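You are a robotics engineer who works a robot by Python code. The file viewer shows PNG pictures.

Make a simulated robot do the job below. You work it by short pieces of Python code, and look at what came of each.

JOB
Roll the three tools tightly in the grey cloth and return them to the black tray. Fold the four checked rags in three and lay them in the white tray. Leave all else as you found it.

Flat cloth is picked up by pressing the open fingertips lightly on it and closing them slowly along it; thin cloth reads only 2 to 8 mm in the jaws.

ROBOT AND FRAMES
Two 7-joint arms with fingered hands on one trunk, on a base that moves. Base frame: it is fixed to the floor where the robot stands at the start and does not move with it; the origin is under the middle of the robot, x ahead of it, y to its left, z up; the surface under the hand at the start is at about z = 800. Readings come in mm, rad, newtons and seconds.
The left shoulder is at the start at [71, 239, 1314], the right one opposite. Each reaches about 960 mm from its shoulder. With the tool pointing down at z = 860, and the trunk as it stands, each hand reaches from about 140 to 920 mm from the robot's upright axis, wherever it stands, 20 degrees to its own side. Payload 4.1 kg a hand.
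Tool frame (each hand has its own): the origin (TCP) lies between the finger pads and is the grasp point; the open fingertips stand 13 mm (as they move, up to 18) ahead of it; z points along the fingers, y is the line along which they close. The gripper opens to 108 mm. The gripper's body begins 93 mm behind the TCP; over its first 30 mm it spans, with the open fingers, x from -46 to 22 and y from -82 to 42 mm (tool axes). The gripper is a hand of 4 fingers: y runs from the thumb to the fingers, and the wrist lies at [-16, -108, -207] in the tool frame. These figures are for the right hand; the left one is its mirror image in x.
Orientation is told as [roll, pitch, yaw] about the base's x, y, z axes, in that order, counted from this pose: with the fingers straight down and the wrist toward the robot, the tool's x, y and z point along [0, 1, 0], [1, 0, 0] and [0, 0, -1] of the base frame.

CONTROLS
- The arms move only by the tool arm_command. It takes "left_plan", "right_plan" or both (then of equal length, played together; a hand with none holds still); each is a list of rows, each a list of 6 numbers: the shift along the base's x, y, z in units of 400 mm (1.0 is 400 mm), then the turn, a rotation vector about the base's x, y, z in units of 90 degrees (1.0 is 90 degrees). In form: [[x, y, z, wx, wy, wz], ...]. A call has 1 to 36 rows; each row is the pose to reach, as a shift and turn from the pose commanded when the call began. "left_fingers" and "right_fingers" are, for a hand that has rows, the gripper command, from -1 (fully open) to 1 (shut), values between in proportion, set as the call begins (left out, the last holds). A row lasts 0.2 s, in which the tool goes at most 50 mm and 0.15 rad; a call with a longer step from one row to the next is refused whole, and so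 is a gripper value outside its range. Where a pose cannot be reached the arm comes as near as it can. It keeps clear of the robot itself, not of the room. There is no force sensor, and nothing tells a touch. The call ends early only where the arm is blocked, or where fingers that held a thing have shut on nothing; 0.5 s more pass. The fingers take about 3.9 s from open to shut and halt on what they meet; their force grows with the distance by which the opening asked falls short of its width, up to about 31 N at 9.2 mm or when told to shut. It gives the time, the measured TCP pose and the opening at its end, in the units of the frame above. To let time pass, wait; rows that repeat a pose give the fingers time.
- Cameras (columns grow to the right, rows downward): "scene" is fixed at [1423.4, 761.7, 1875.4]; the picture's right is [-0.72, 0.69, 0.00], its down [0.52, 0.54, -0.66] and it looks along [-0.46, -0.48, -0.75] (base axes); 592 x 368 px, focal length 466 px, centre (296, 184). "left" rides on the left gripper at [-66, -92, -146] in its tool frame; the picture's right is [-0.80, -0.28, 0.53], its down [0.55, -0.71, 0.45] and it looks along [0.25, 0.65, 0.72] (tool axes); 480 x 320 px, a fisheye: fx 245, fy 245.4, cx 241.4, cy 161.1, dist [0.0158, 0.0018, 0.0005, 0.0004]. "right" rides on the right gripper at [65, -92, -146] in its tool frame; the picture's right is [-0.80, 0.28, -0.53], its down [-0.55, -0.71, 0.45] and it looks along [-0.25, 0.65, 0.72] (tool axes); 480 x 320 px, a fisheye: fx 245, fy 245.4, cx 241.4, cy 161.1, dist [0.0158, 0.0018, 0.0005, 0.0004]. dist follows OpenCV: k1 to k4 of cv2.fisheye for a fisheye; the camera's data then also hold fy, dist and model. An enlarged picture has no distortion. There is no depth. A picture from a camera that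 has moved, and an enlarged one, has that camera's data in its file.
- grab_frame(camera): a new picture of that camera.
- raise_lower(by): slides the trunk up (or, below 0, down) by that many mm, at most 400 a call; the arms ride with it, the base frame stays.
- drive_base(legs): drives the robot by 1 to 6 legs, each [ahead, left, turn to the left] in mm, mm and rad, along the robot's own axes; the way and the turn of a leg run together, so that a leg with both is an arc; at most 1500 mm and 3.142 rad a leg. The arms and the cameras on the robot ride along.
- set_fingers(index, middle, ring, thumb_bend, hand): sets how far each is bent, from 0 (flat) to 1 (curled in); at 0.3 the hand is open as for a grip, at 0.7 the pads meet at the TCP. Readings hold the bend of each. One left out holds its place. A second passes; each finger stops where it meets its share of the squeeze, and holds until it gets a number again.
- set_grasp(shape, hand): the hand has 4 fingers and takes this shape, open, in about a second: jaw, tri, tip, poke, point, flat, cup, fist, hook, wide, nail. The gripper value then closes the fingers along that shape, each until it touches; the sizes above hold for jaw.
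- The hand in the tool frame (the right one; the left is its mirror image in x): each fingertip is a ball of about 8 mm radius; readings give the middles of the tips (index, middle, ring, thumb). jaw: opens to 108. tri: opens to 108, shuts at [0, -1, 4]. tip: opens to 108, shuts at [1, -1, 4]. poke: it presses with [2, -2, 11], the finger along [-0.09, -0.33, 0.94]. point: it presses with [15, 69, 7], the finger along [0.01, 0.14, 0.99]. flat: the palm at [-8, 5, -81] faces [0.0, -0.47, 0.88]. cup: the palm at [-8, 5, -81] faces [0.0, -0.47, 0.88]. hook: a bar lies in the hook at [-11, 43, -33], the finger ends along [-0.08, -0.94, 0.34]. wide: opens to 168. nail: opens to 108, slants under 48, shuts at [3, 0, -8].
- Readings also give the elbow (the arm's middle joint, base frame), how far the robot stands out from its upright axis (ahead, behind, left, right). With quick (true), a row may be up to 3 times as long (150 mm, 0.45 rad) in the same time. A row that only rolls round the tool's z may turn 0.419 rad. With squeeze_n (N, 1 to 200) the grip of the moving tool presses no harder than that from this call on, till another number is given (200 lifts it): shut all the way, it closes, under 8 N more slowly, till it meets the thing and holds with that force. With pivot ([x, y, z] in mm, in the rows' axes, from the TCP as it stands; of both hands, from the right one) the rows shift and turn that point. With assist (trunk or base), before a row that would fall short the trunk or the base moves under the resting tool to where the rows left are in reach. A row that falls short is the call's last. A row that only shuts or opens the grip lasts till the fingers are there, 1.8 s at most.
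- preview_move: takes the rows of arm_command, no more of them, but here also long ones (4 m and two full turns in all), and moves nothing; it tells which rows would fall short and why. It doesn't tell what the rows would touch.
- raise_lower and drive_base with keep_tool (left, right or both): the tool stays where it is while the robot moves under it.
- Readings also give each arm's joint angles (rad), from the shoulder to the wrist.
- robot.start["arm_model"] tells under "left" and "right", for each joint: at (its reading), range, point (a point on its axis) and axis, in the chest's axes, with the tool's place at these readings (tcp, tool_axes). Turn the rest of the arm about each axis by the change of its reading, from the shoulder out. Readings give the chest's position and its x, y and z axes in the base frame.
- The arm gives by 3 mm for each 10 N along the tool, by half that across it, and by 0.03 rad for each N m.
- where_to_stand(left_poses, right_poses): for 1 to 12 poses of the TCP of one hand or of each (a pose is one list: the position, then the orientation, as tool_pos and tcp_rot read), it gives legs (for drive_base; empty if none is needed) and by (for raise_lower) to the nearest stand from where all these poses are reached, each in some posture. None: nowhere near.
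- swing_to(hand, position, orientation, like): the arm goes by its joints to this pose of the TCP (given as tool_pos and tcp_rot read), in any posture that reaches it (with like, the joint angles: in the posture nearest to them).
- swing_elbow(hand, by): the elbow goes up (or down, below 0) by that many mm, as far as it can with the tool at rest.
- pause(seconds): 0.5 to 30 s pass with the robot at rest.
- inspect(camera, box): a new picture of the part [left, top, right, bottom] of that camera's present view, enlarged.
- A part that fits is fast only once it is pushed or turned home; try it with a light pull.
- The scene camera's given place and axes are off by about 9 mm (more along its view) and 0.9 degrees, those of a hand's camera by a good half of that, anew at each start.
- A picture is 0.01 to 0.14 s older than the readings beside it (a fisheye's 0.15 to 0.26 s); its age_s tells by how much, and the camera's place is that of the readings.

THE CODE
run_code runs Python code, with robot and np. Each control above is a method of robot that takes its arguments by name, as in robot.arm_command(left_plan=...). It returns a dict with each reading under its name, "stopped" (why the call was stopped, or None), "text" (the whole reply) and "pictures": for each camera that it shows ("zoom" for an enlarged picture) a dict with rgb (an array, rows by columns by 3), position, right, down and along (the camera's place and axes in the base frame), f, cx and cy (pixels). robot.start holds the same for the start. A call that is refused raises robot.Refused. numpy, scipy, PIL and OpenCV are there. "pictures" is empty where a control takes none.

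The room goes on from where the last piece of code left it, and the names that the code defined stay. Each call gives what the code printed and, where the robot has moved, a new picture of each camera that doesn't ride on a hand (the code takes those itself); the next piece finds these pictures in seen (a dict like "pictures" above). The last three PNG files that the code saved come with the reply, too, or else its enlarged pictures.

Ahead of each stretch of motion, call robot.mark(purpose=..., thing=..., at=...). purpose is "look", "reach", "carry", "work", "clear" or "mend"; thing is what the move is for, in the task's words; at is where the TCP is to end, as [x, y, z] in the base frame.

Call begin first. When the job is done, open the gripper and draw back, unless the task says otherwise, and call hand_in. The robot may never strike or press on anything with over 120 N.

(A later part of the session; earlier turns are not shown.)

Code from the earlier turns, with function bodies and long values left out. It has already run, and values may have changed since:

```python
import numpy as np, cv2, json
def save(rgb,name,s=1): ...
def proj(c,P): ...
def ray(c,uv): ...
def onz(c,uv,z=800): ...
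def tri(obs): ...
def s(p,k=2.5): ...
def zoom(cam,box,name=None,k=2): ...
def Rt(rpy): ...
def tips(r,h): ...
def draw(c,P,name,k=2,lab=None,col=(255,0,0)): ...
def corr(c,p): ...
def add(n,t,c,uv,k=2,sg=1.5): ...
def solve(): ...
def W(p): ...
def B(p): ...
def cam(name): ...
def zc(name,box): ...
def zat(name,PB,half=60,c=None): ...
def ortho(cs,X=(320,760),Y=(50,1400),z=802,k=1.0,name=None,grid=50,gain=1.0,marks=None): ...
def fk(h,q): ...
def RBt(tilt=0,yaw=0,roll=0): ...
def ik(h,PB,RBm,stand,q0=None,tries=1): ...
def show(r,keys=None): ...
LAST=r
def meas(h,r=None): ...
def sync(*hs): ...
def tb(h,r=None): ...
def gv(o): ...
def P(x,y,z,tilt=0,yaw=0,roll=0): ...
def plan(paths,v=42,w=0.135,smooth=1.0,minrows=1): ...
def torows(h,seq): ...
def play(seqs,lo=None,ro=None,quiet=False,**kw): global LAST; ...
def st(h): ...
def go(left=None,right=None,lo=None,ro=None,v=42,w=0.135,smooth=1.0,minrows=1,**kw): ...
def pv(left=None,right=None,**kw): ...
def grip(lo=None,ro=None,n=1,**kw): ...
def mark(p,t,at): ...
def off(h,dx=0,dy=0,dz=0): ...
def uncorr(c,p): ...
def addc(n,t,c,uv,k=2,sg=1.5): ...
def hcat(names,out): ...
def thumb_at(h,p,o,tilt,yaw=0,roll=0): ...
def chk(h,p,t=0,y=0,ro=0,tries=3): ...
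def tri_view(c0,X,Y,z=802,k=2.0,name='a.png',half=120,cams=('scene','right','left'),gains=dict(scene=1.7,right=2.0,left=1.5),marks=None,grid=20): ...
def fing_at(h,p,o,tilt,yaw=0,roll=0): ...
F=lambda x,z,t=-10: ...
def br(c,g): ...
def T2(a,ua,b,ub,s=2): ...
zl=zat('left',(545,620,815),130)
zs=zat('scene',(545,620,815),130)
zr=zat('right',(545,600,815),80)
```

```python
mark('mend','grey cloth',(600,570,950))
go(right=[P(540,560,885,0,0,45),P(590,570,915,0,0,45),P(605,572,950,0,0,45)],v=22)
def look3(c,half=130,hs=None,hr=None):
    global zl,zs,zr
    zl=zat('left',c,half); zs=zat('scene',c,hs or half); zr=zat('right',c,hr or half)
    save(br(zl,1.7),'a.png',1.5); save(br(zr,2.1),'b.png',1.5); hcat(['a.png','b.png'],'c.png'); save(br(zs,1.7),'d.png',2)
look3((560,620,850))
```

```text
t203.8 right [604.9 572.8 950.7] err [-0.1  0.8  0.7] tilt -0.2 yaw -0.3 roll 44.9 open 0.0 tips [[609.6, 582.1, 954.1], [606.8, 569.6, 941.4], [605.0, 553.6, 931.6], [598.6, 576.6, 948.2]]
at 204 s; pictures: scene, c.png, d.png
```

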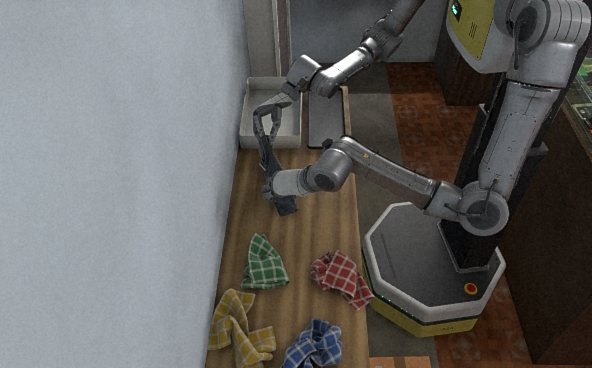

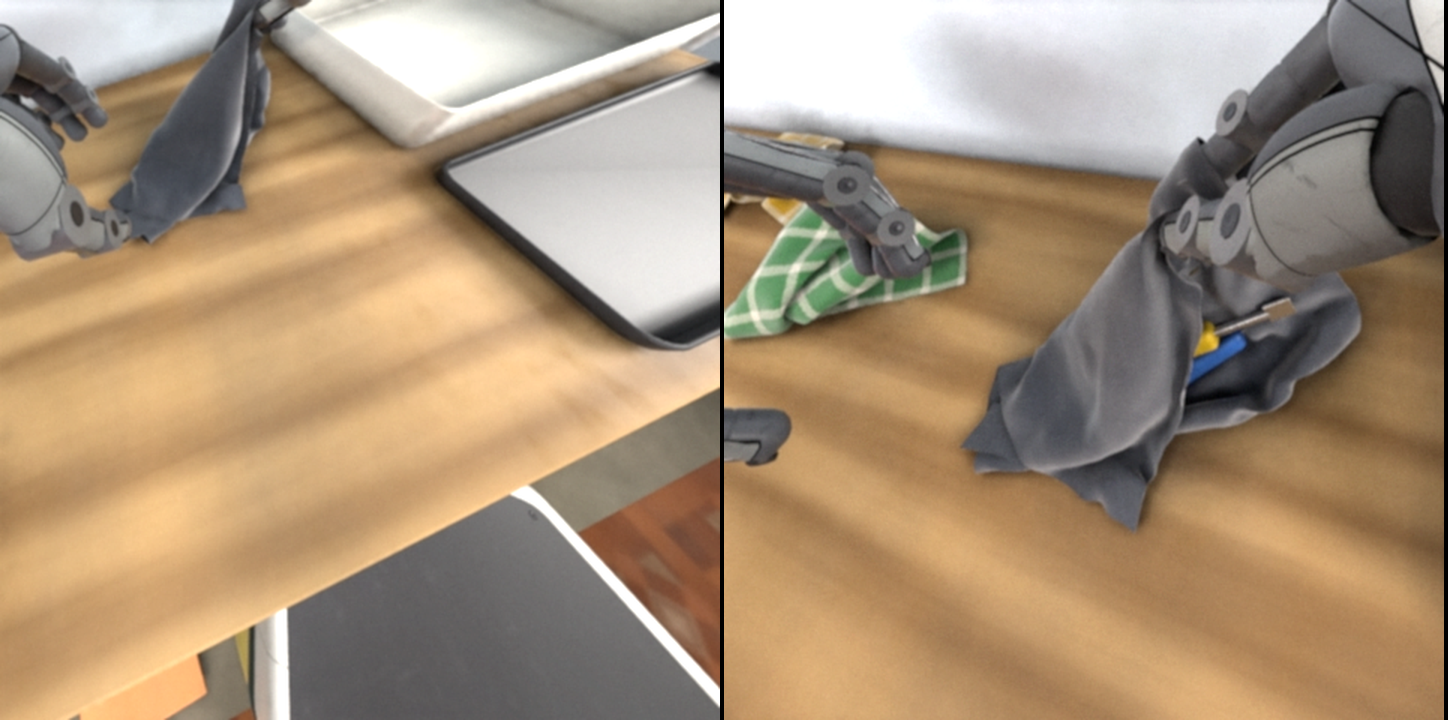

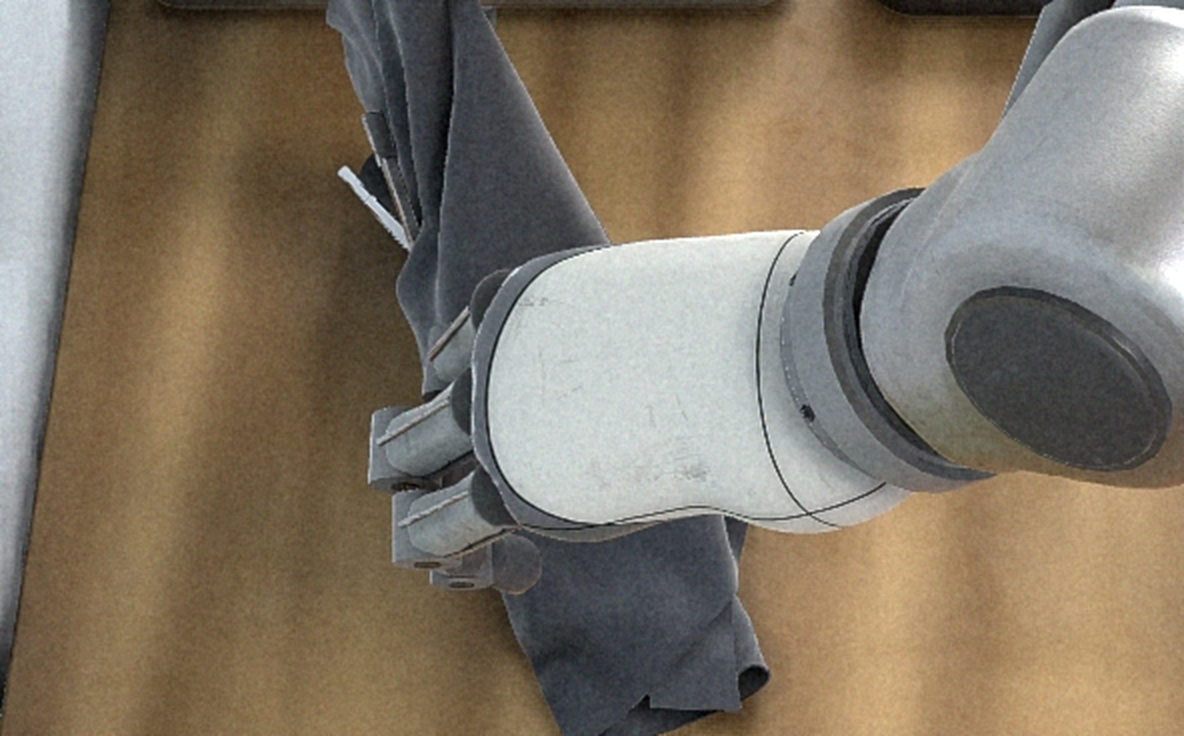

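```python
cr=cam('right'); cl=cam('left'); cs=cam('scene')
zr=zat('right',(590,590,830),70,cr); zl=zat('left',(590,600,860),70,cl); zs=zat('scene',(600,590,850),60,cs)
save(br(zr,2.2),'a.png',2); save(br(zl,1.8),'b.png',2); save(br(zs,1.8),'c.png',2)
```

```text
at 204 s; pictures: a.png, b.png, c.png
```

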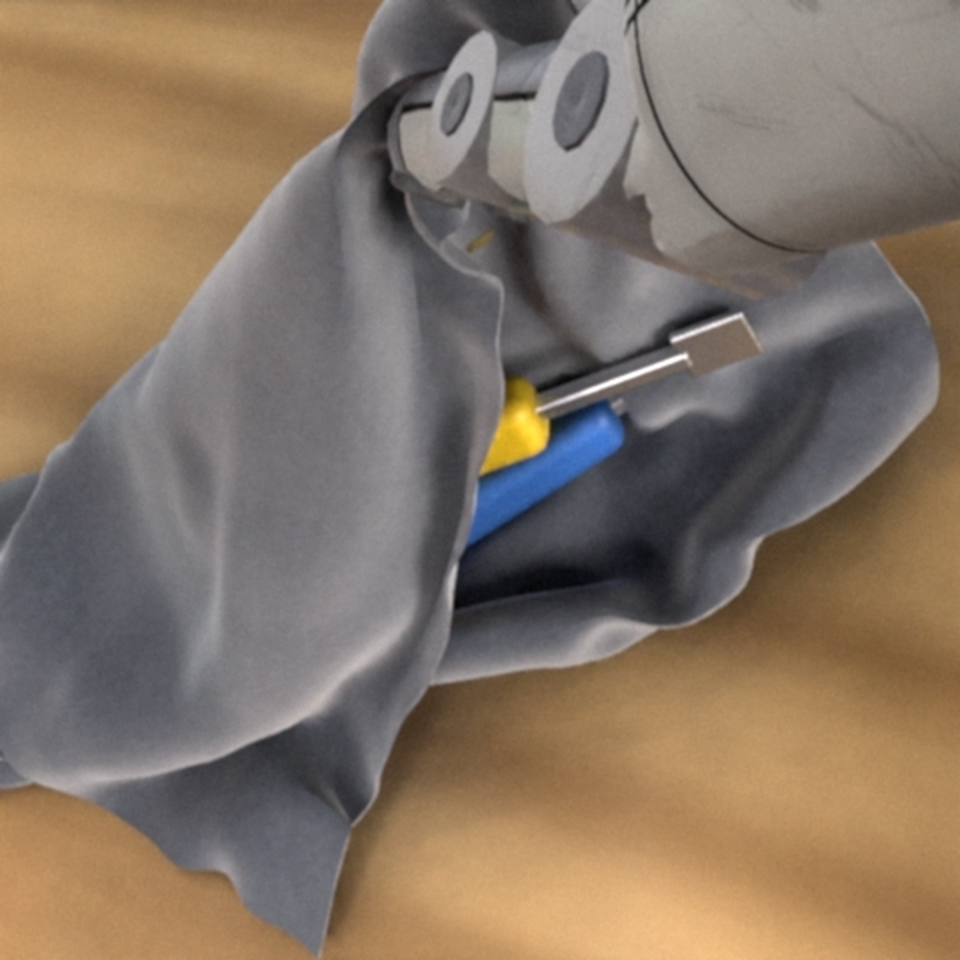

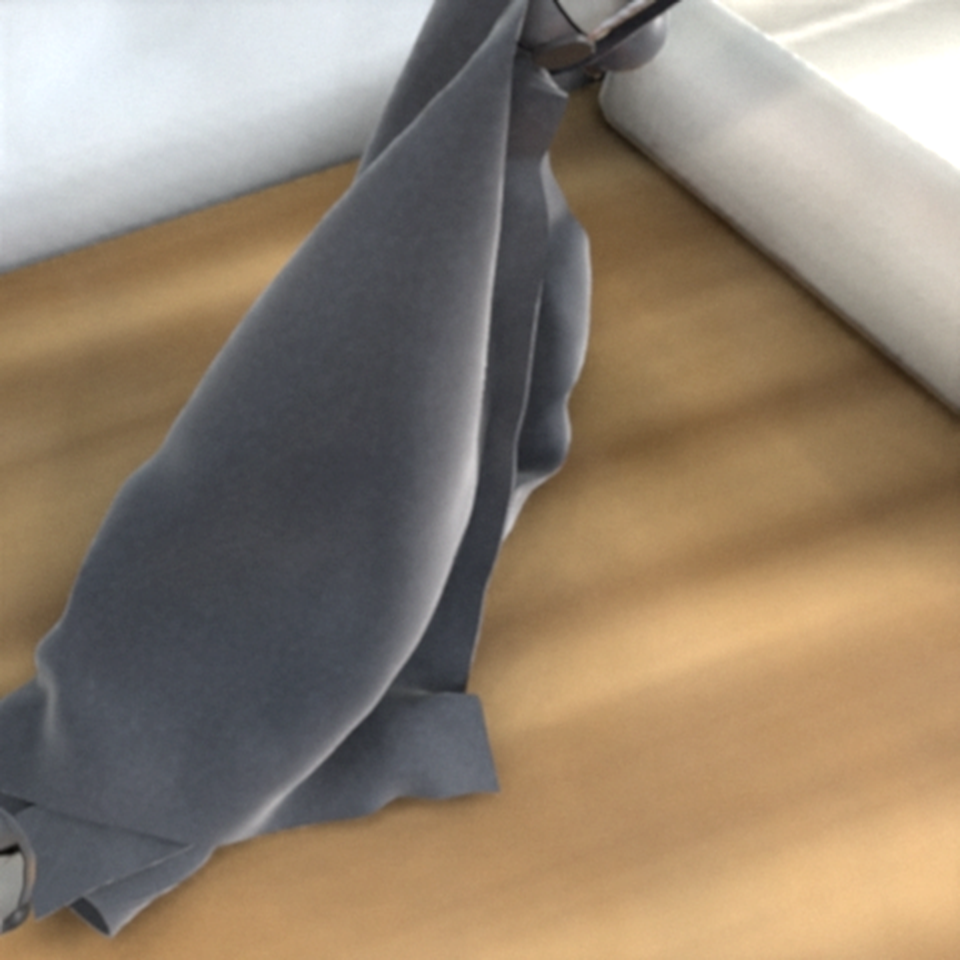

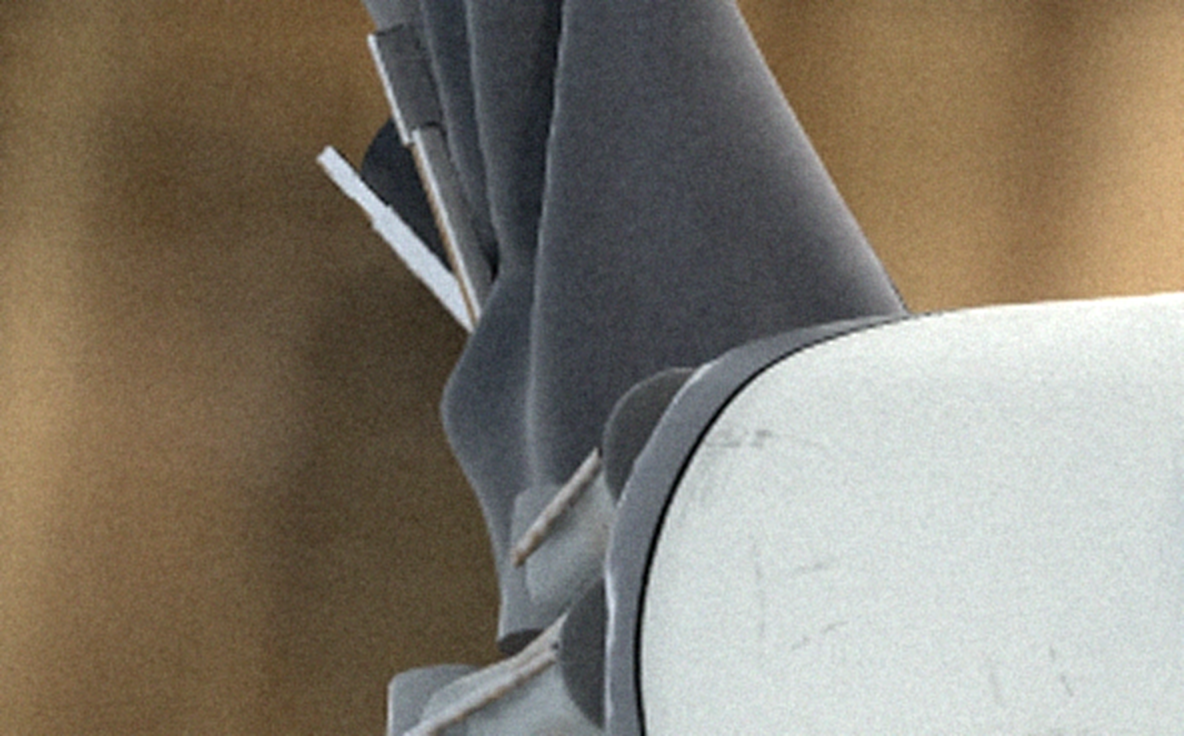

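```python
mark('mend','grey cloth',(600,535,1005))
go(right=[P(600,535,1005,0,0,48)],v=16)
look3((580,600,860),110)
```

```text
t205.8 right [ 600.   535.9 1005.2] err [-0.   0.9  0.2] tilt -0.3 yaw -0.2 roll 47.9 open 0.0 tips [[604.7, 545.0, 1009.0], [601.9, 533.3, 995.7], [600.1, 517.8, 985.2], [593.7, 539.9, 1002.9]]
at 206 s; pictures: scene, c.png, d.png
```

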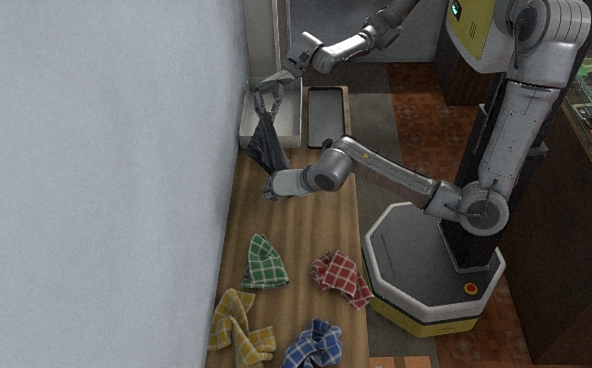

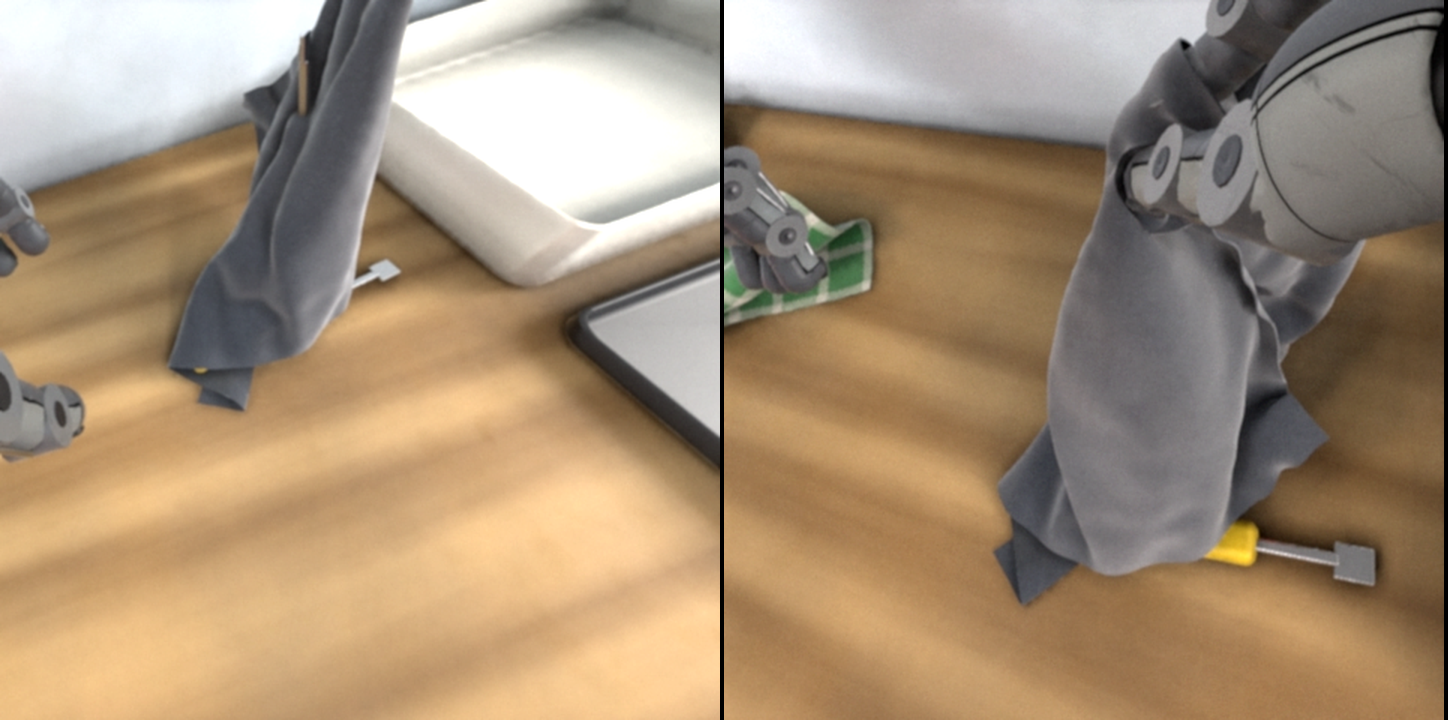

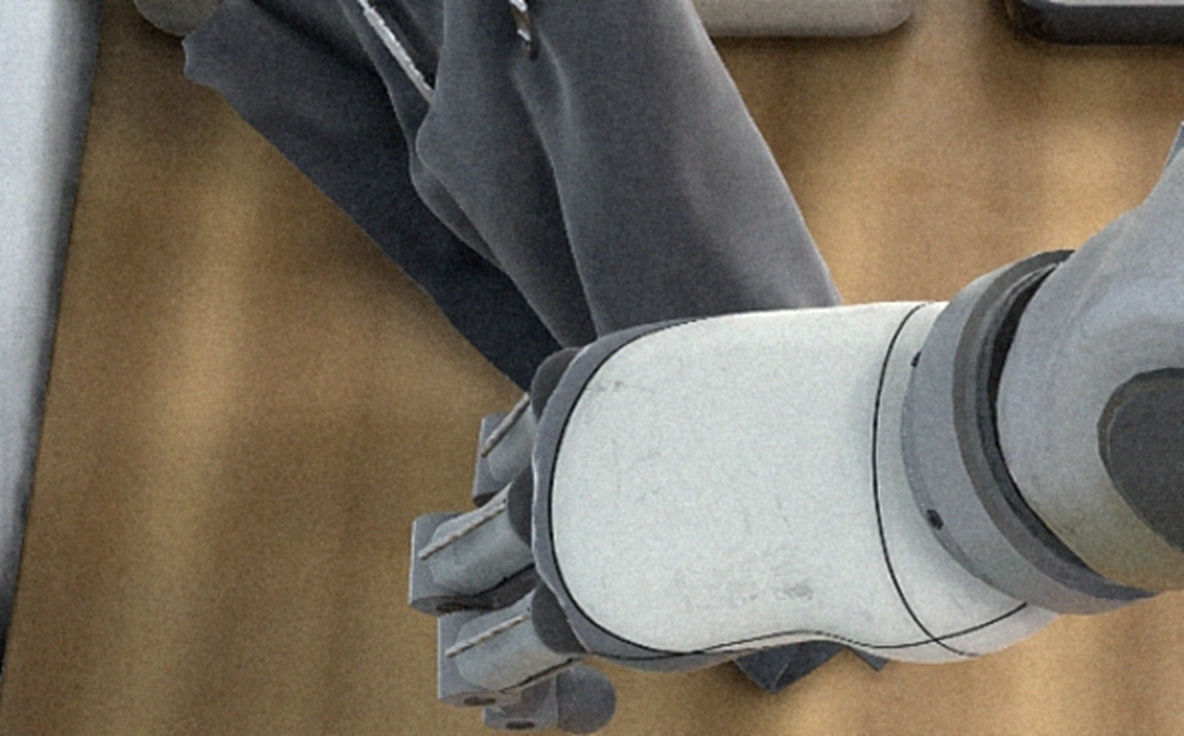

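```python
cr=cam('right'); cl=cam('left'); cs=cam('scene')
zl=zat('left',(590,590,880),90,cl); zs=zat('scene',(610,570,900),90,cs)
save(br(zl,1.8),'b.png',2); save(br(zs,1.8),'c.png',2)
```

```text
at 207 s; pictures: b.png, c.png
```

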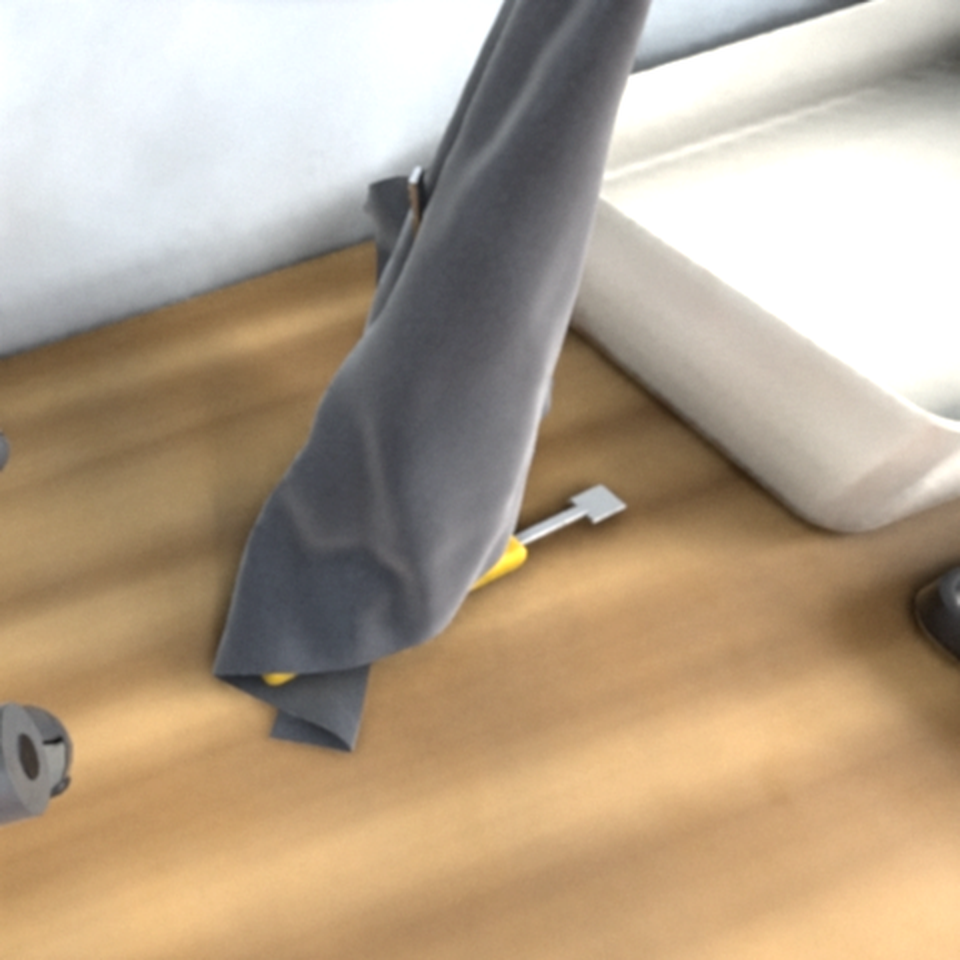

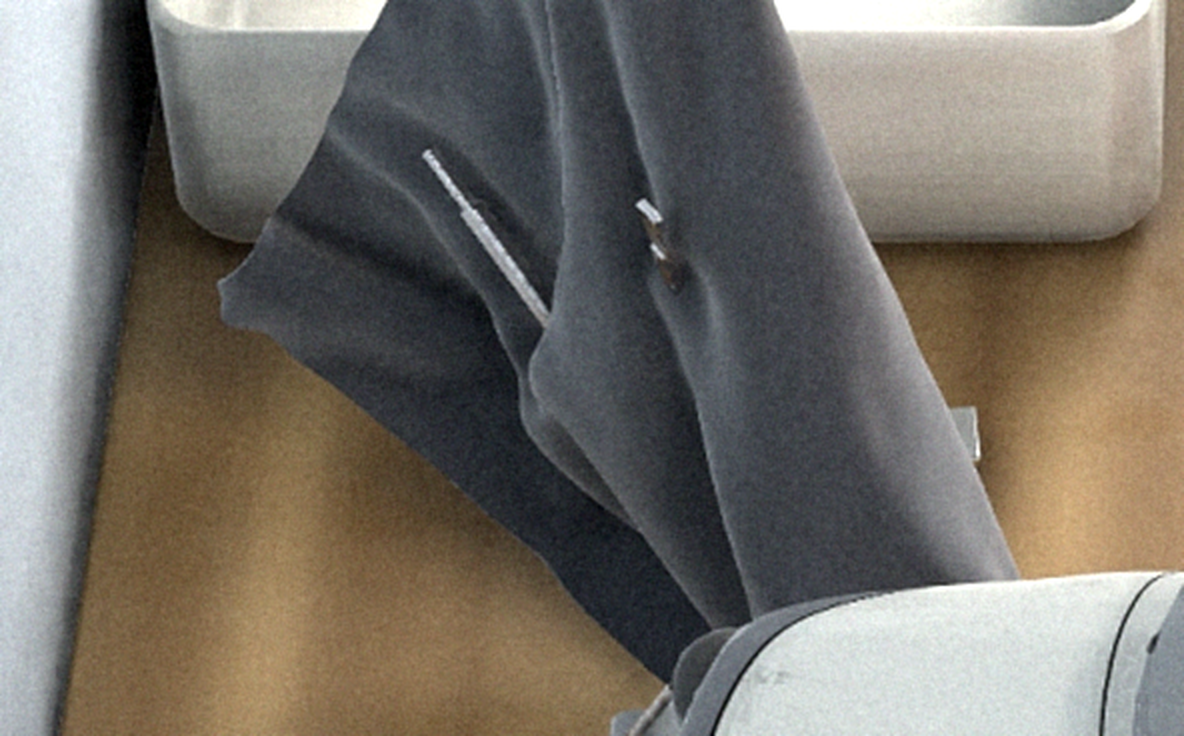

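```python
r=T2(zl,(415,170),zs,(645,205)); print(B(r[0]).round(1),r[1])
mark('mend','grey cloth',(590,530,1050))
go(right=[P(590,530,1050,0,0,52)],v=10)
look3((580,590,860),110)
```

```text
[599.3 580.8 947.1] [np.float64(0.7321895733344791), np.float64(0.732189573334284)]
t208.9 right [ 590.2  530.6 1050.3] err [0.2 0.6 0.3] tilt -0.3 yaw -0.3 roll 51.7 open 0.0 tips [[594.9, 539.5, 1054.7], [592.1, 528.6, 1040.7], [590.3, 513.9, 1029.1], [583.9, 534.7, 1048.2]]
at 210 s; pictures: scene, c.png, d.png
```

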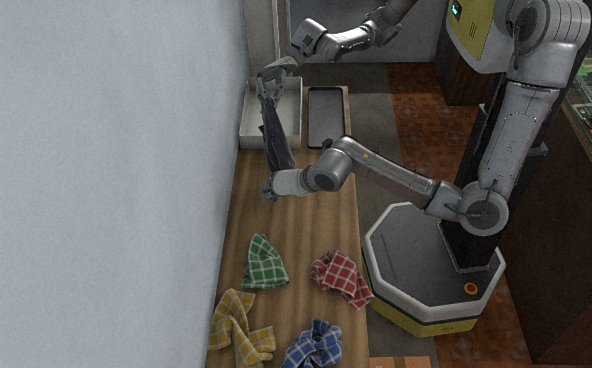

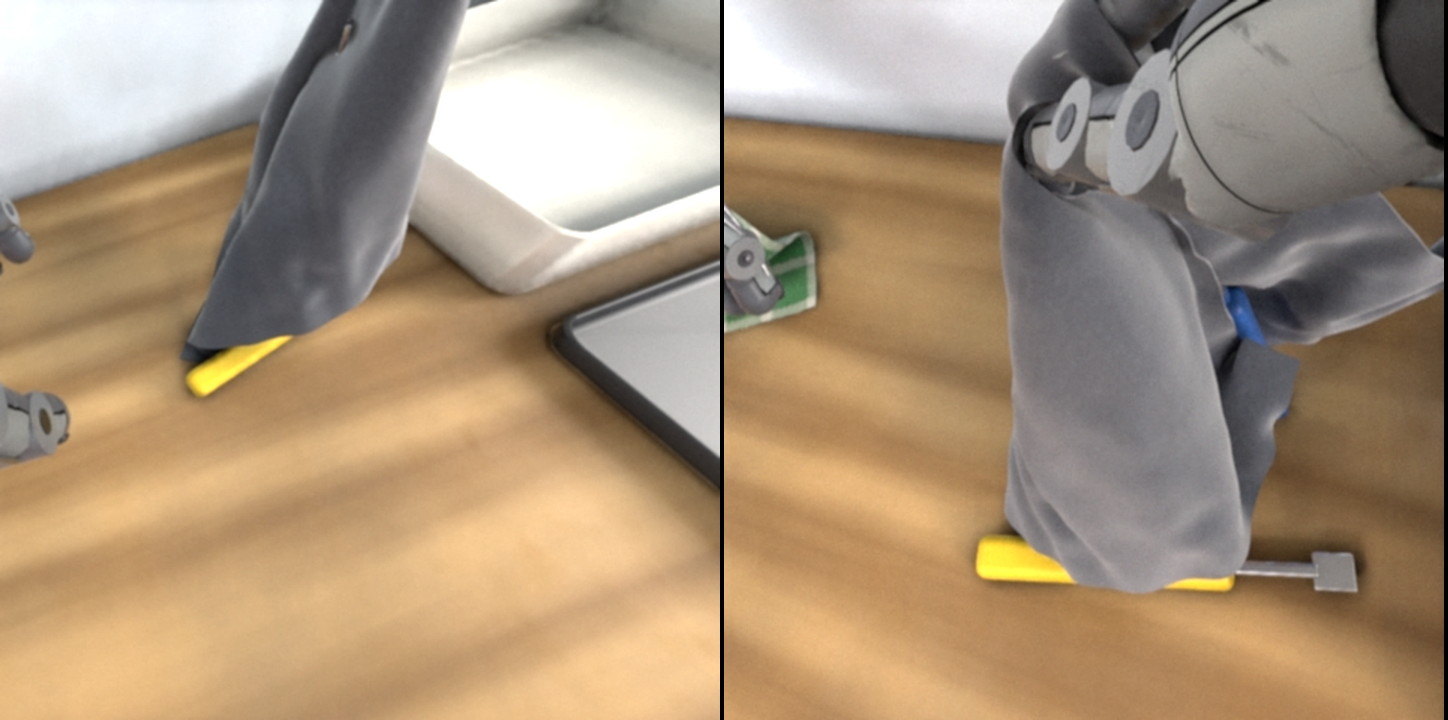

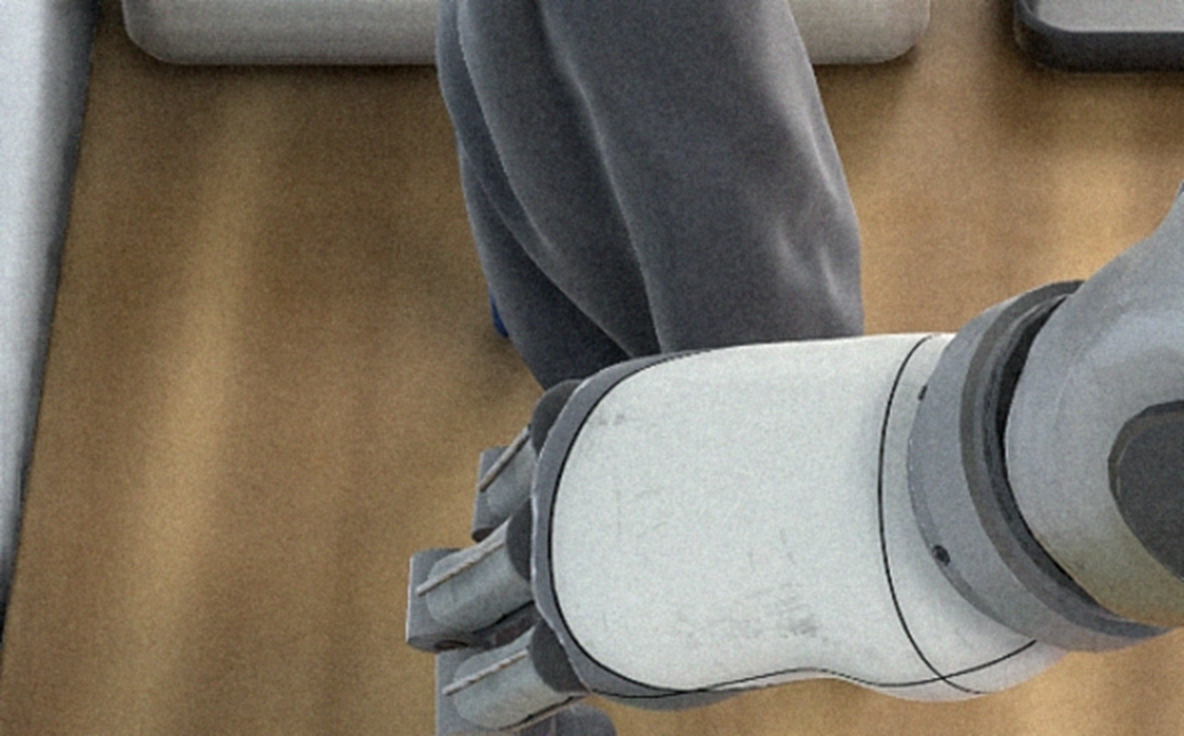

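```python
cr=cam('right'); cl=cam('left'); cs=cam('scene')
zl=zat('left',(590,570,890),100,cl); zs=zat('scene',(600,560,920),110,cs); zr=zat('right',(600,560,840),70,cr)
save(br(zl,1.8),'b.png',2); save(br(zs,1.8),'c.png',2); save(br(zr,2.2),'a.png',2)
```

```text
at 212 s; pictures: b.png, c.png, a.png
```

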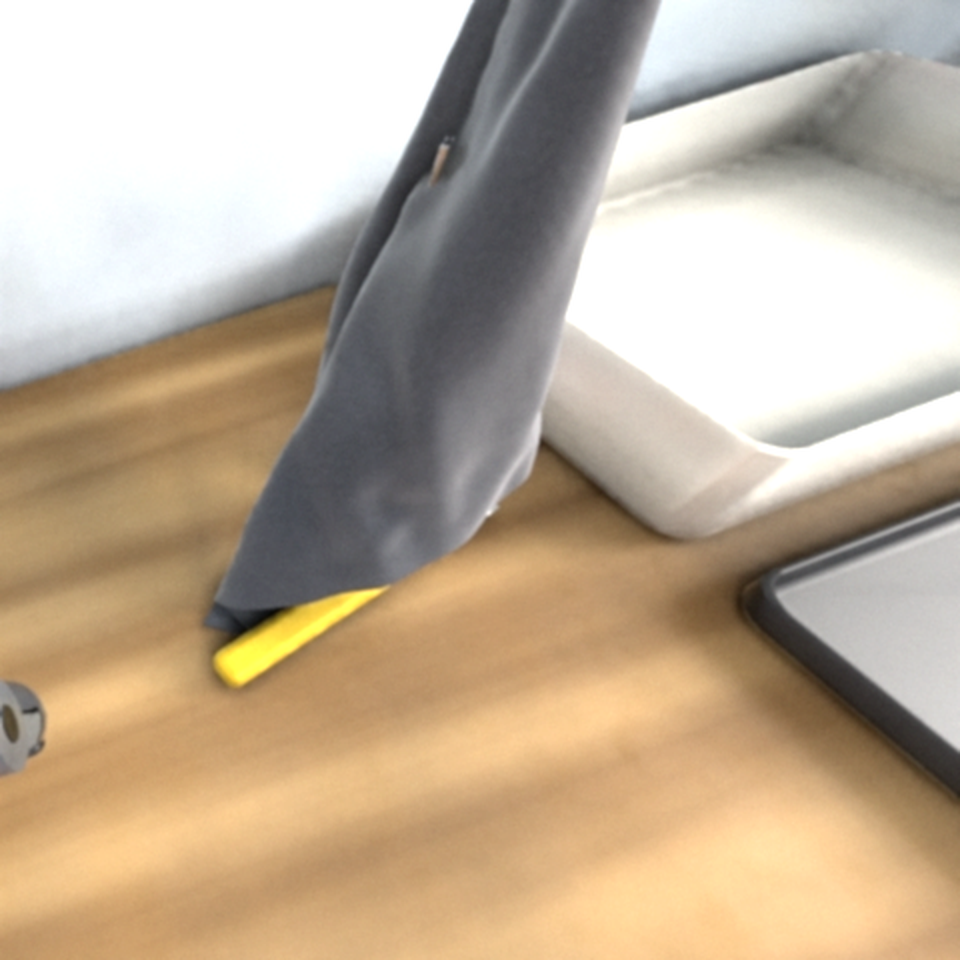

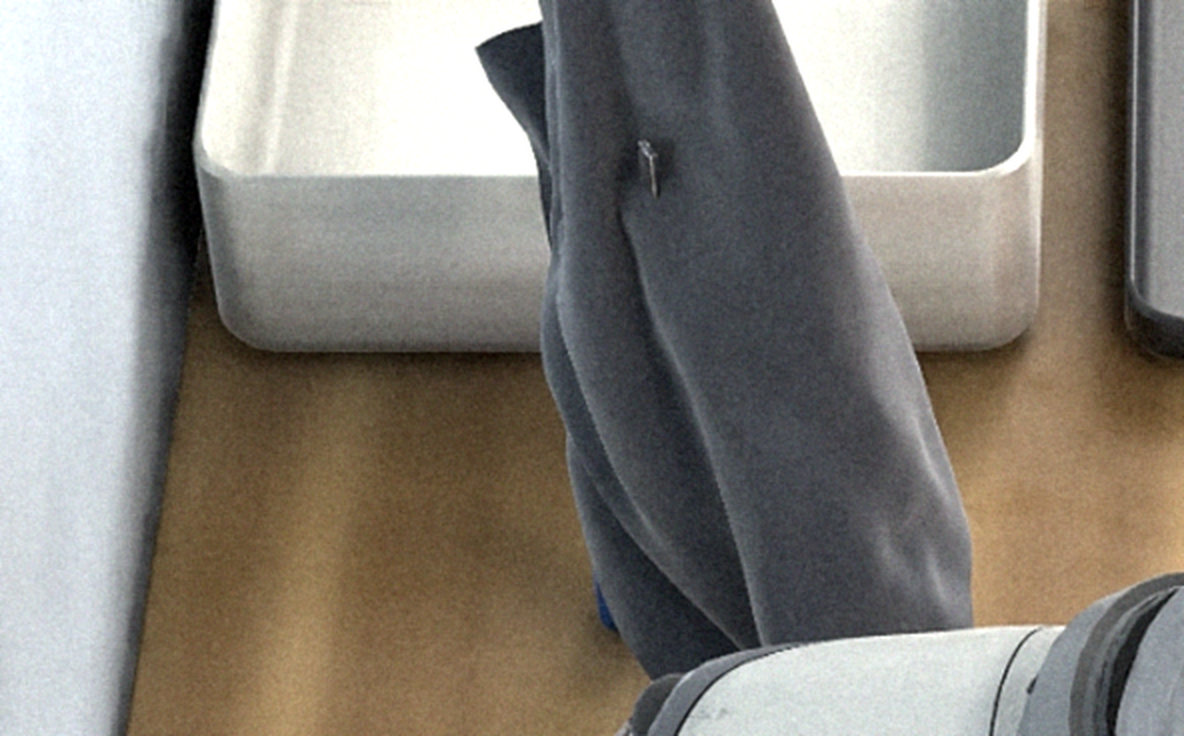

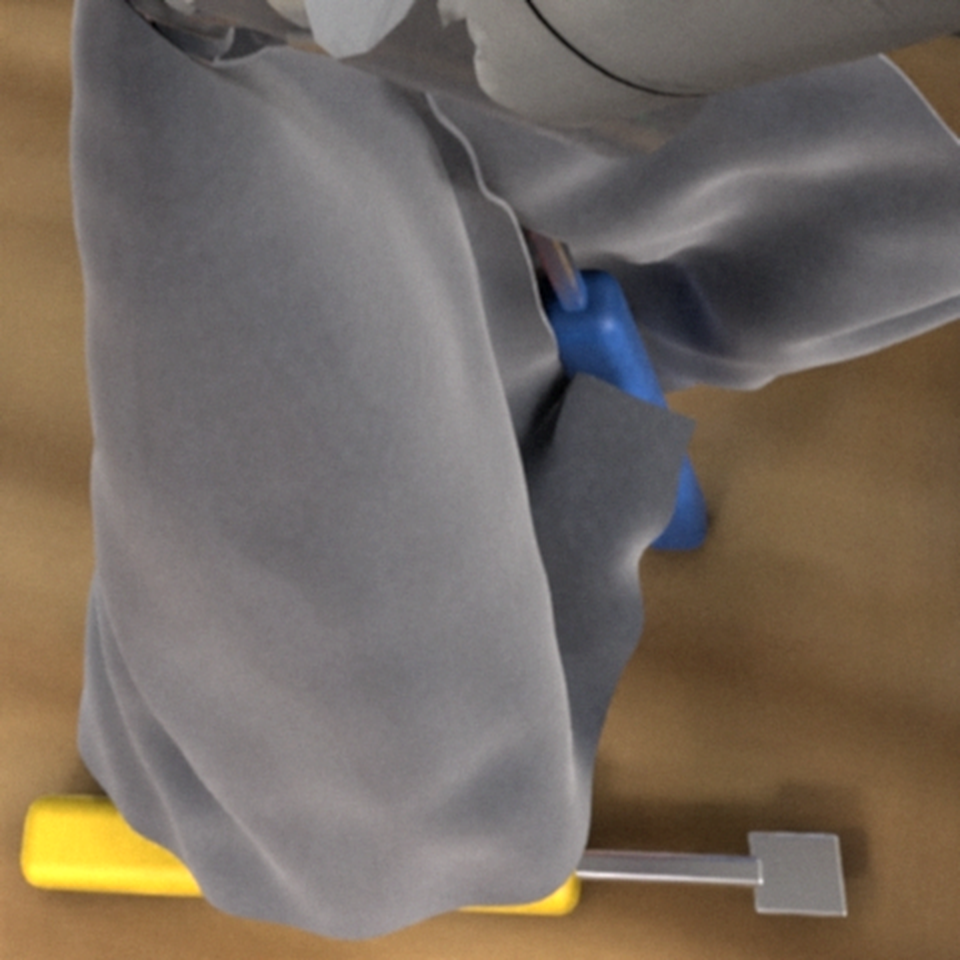

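```python
r=T2(zl,(445,143),zs,(647,146)); print(B(r[0]).round(1),r[1])
print('blue foot',B(onz(zr,np.array((685,535))/2,803)).round(1),'yellow',B(onz(zr,np.array((25,845))/2,812)).round(1),B(onz(zr,np.array((843,873))/2,807)).round(1))
mark('mend','three tools',(605,640,1030))
go(left=[P(480,760,930,0,0,-25),P(470,780,930,0,0,-25)],right=[P(600,585,1040,0,0,52),P(605,640,1025,0,0,52)],v=[18,14])
look3((590,620,850),110)
```

```text
[591.1 558.2 975.8] [np.float64(1.0914034932645729), np.float64(1.0914034932644492)]
blue foot [608.1 526.2 803. ] yellow [527.7 637.5 812. ] [561.3 492.4 807. ]
t215.4 left [470.  780.4 929.8] err [ 0.   0.4 -0.2] tilt -0.0 yaw 0.3 roll -25.1 open 55.5 tips [[505.3, 771.6, 930.5], [505.9, 787.9, 922.2], [505.8, 806.3, 917.9], [434.4, 783.0, 925.4]]
t215.4 right [ 604.9  640.9 1025.1] err [-0.1  0.9  0.1] tilt -0.2 yaw -0.2 roll 51.7 open 0.0 tips [[609.7, 649.7, 1029.5], [606.9, 638.8, 1015.5], [605.1, 624.1, 1003.9], [598.6, 645.0, 1023.0]]
at 216 s; pictures: scene, c.png, d.png
```

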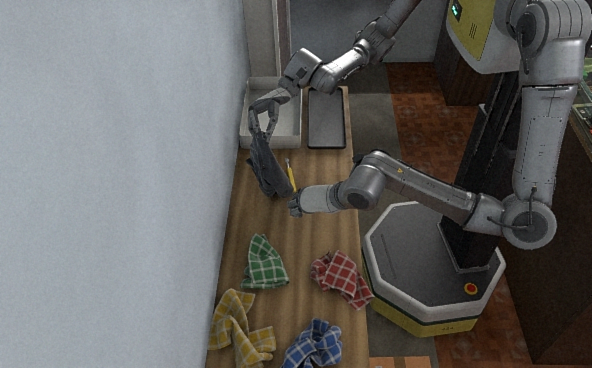

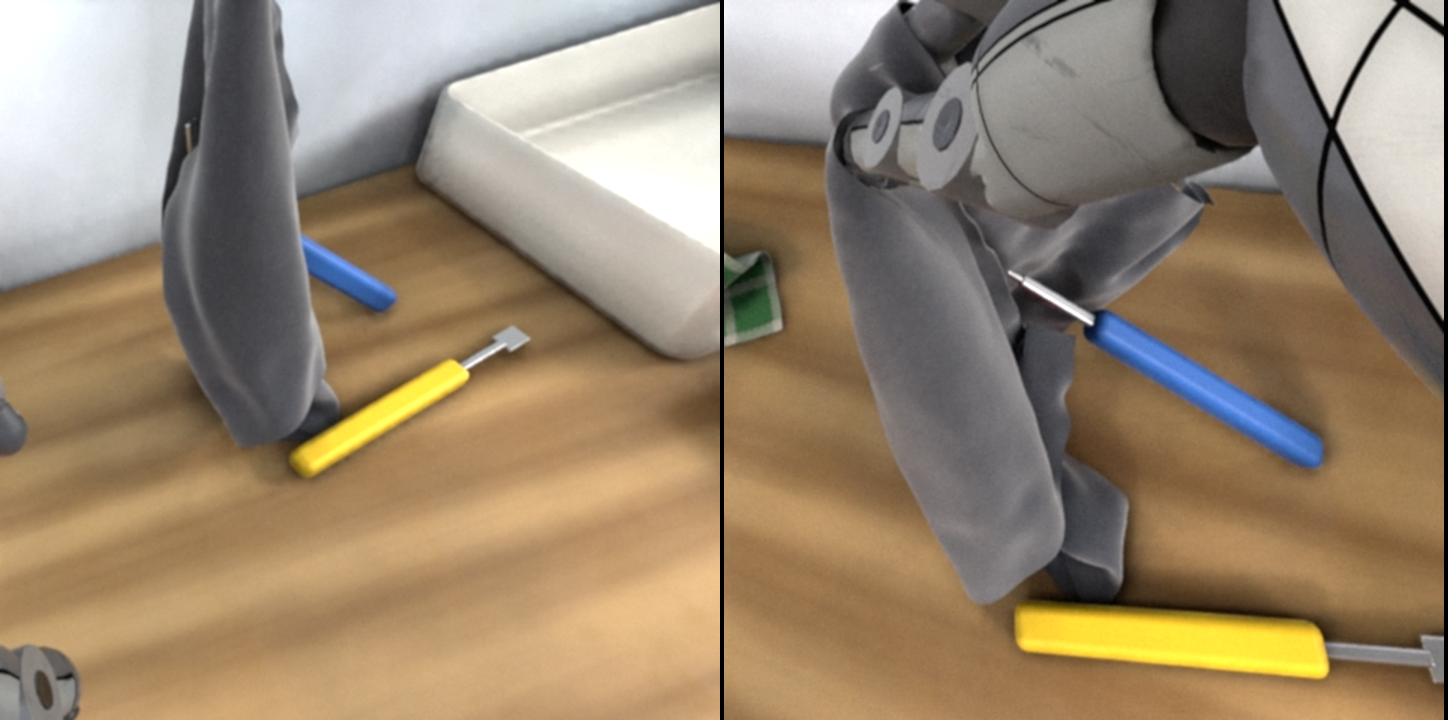

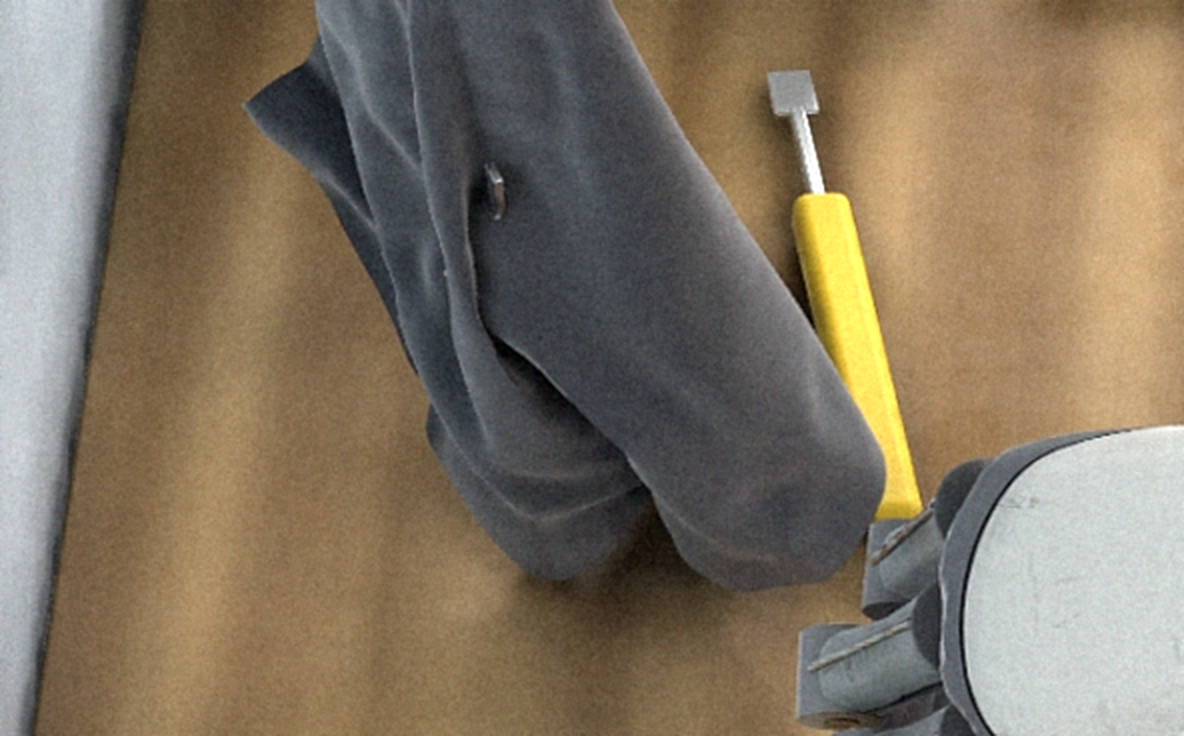

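```python
go(right=[P(600,715,1010,0,0,52)],v=14)
look3((590,660,850),110)
```

```text
t217.4 right [ 600.6  715.5 1010.6] err [0.6 0.5 0.6] tilt -0.2 yaw -0.2 roll 51.7 open 0.0 tips [[605.4, 724.3, 1015.0], [602.6, 713.4, 1001.0], [600.8, 698.7, 989.4], [594.3, 719.6, 1008.5]]
at 218 s; pictures: scene, c.png, d.png
```

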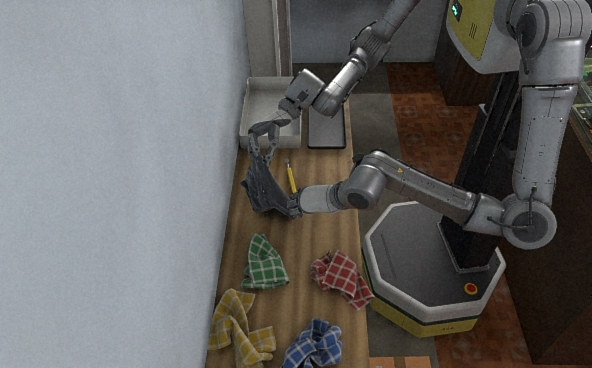

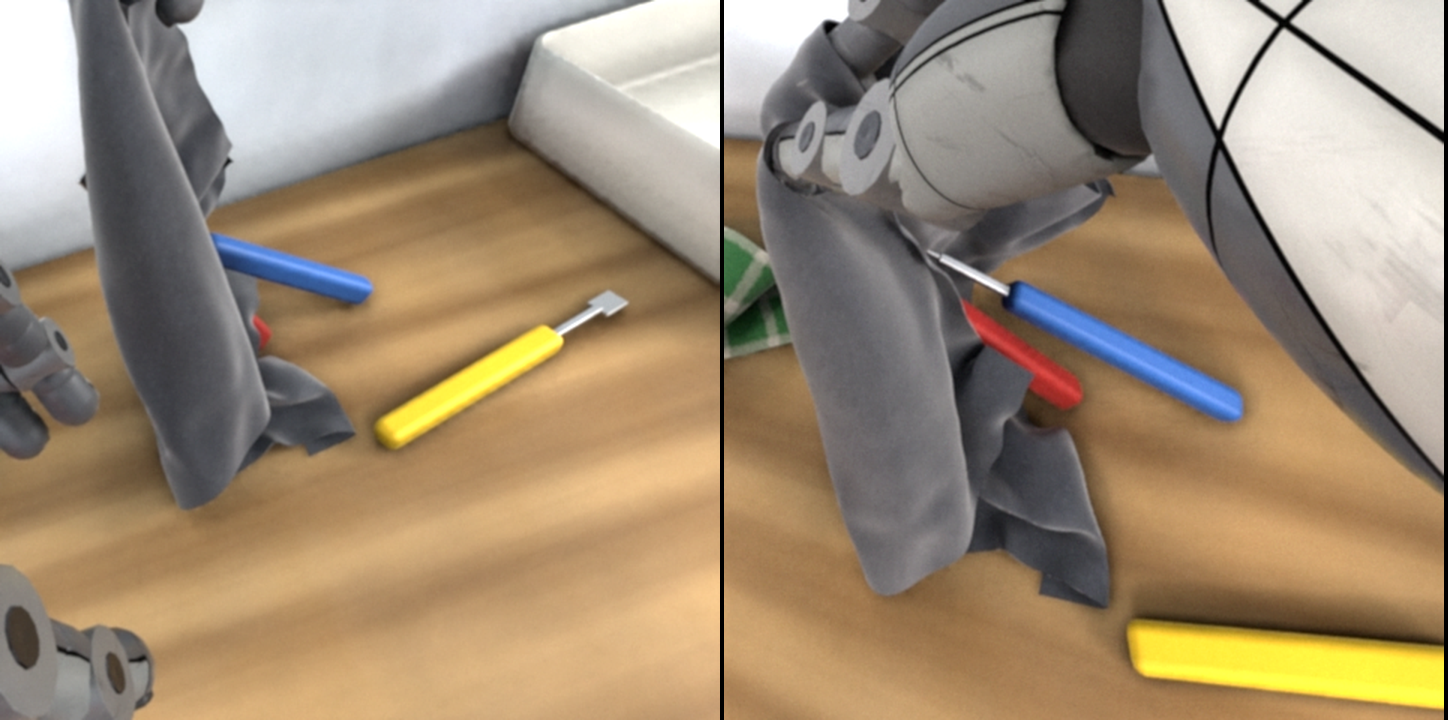

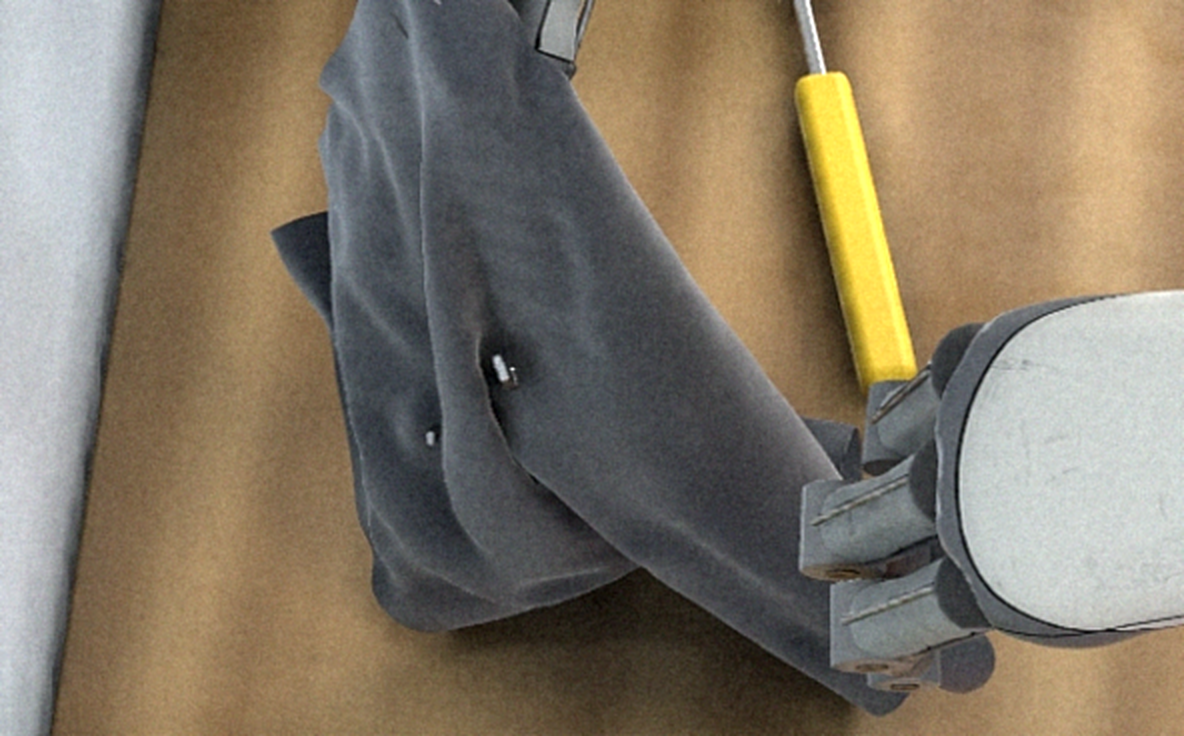

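```python
s=1.5
def T3(a,ua,b,ub,sa,sb):
    r=tri([(a,np.array(ua)/sa),(b,np.array(ub)/sb)]); return B(r[0]).round(1),round(float(r[1][0]),1)
print('blue foot',T3(zl,(366,290),zr,(1236-724,409),s,s))
print('red foot',T3(zl,(265,338),zr,(1076-724,395),s,s))
print('blue tip',T3(zs,(432,438),zr,(925-724,250),2,s))
zl2=zat('left',(610,720,900),70); zs2=zat('scene',(610,720,900),50); zr2=zat('right',(610,690,860),60)
save(br(zl2,1.9),'a.png',1.5); save(br(zr2,2.2),'b.png',1.5); hcat(['a.png','b.png'],'c.png'); save(br(zs2,2.0),'d.png',2)
```

```text
blue foot (array([613.7, 597.3, 807.5]), 0.6)
red foot (array([605.6, 659.2, 805.8]), 0.7)
blue tip (array([626.6, 717.3, 884.3]), 0.0)
at 218 s; pictures: c.png, d.png
```

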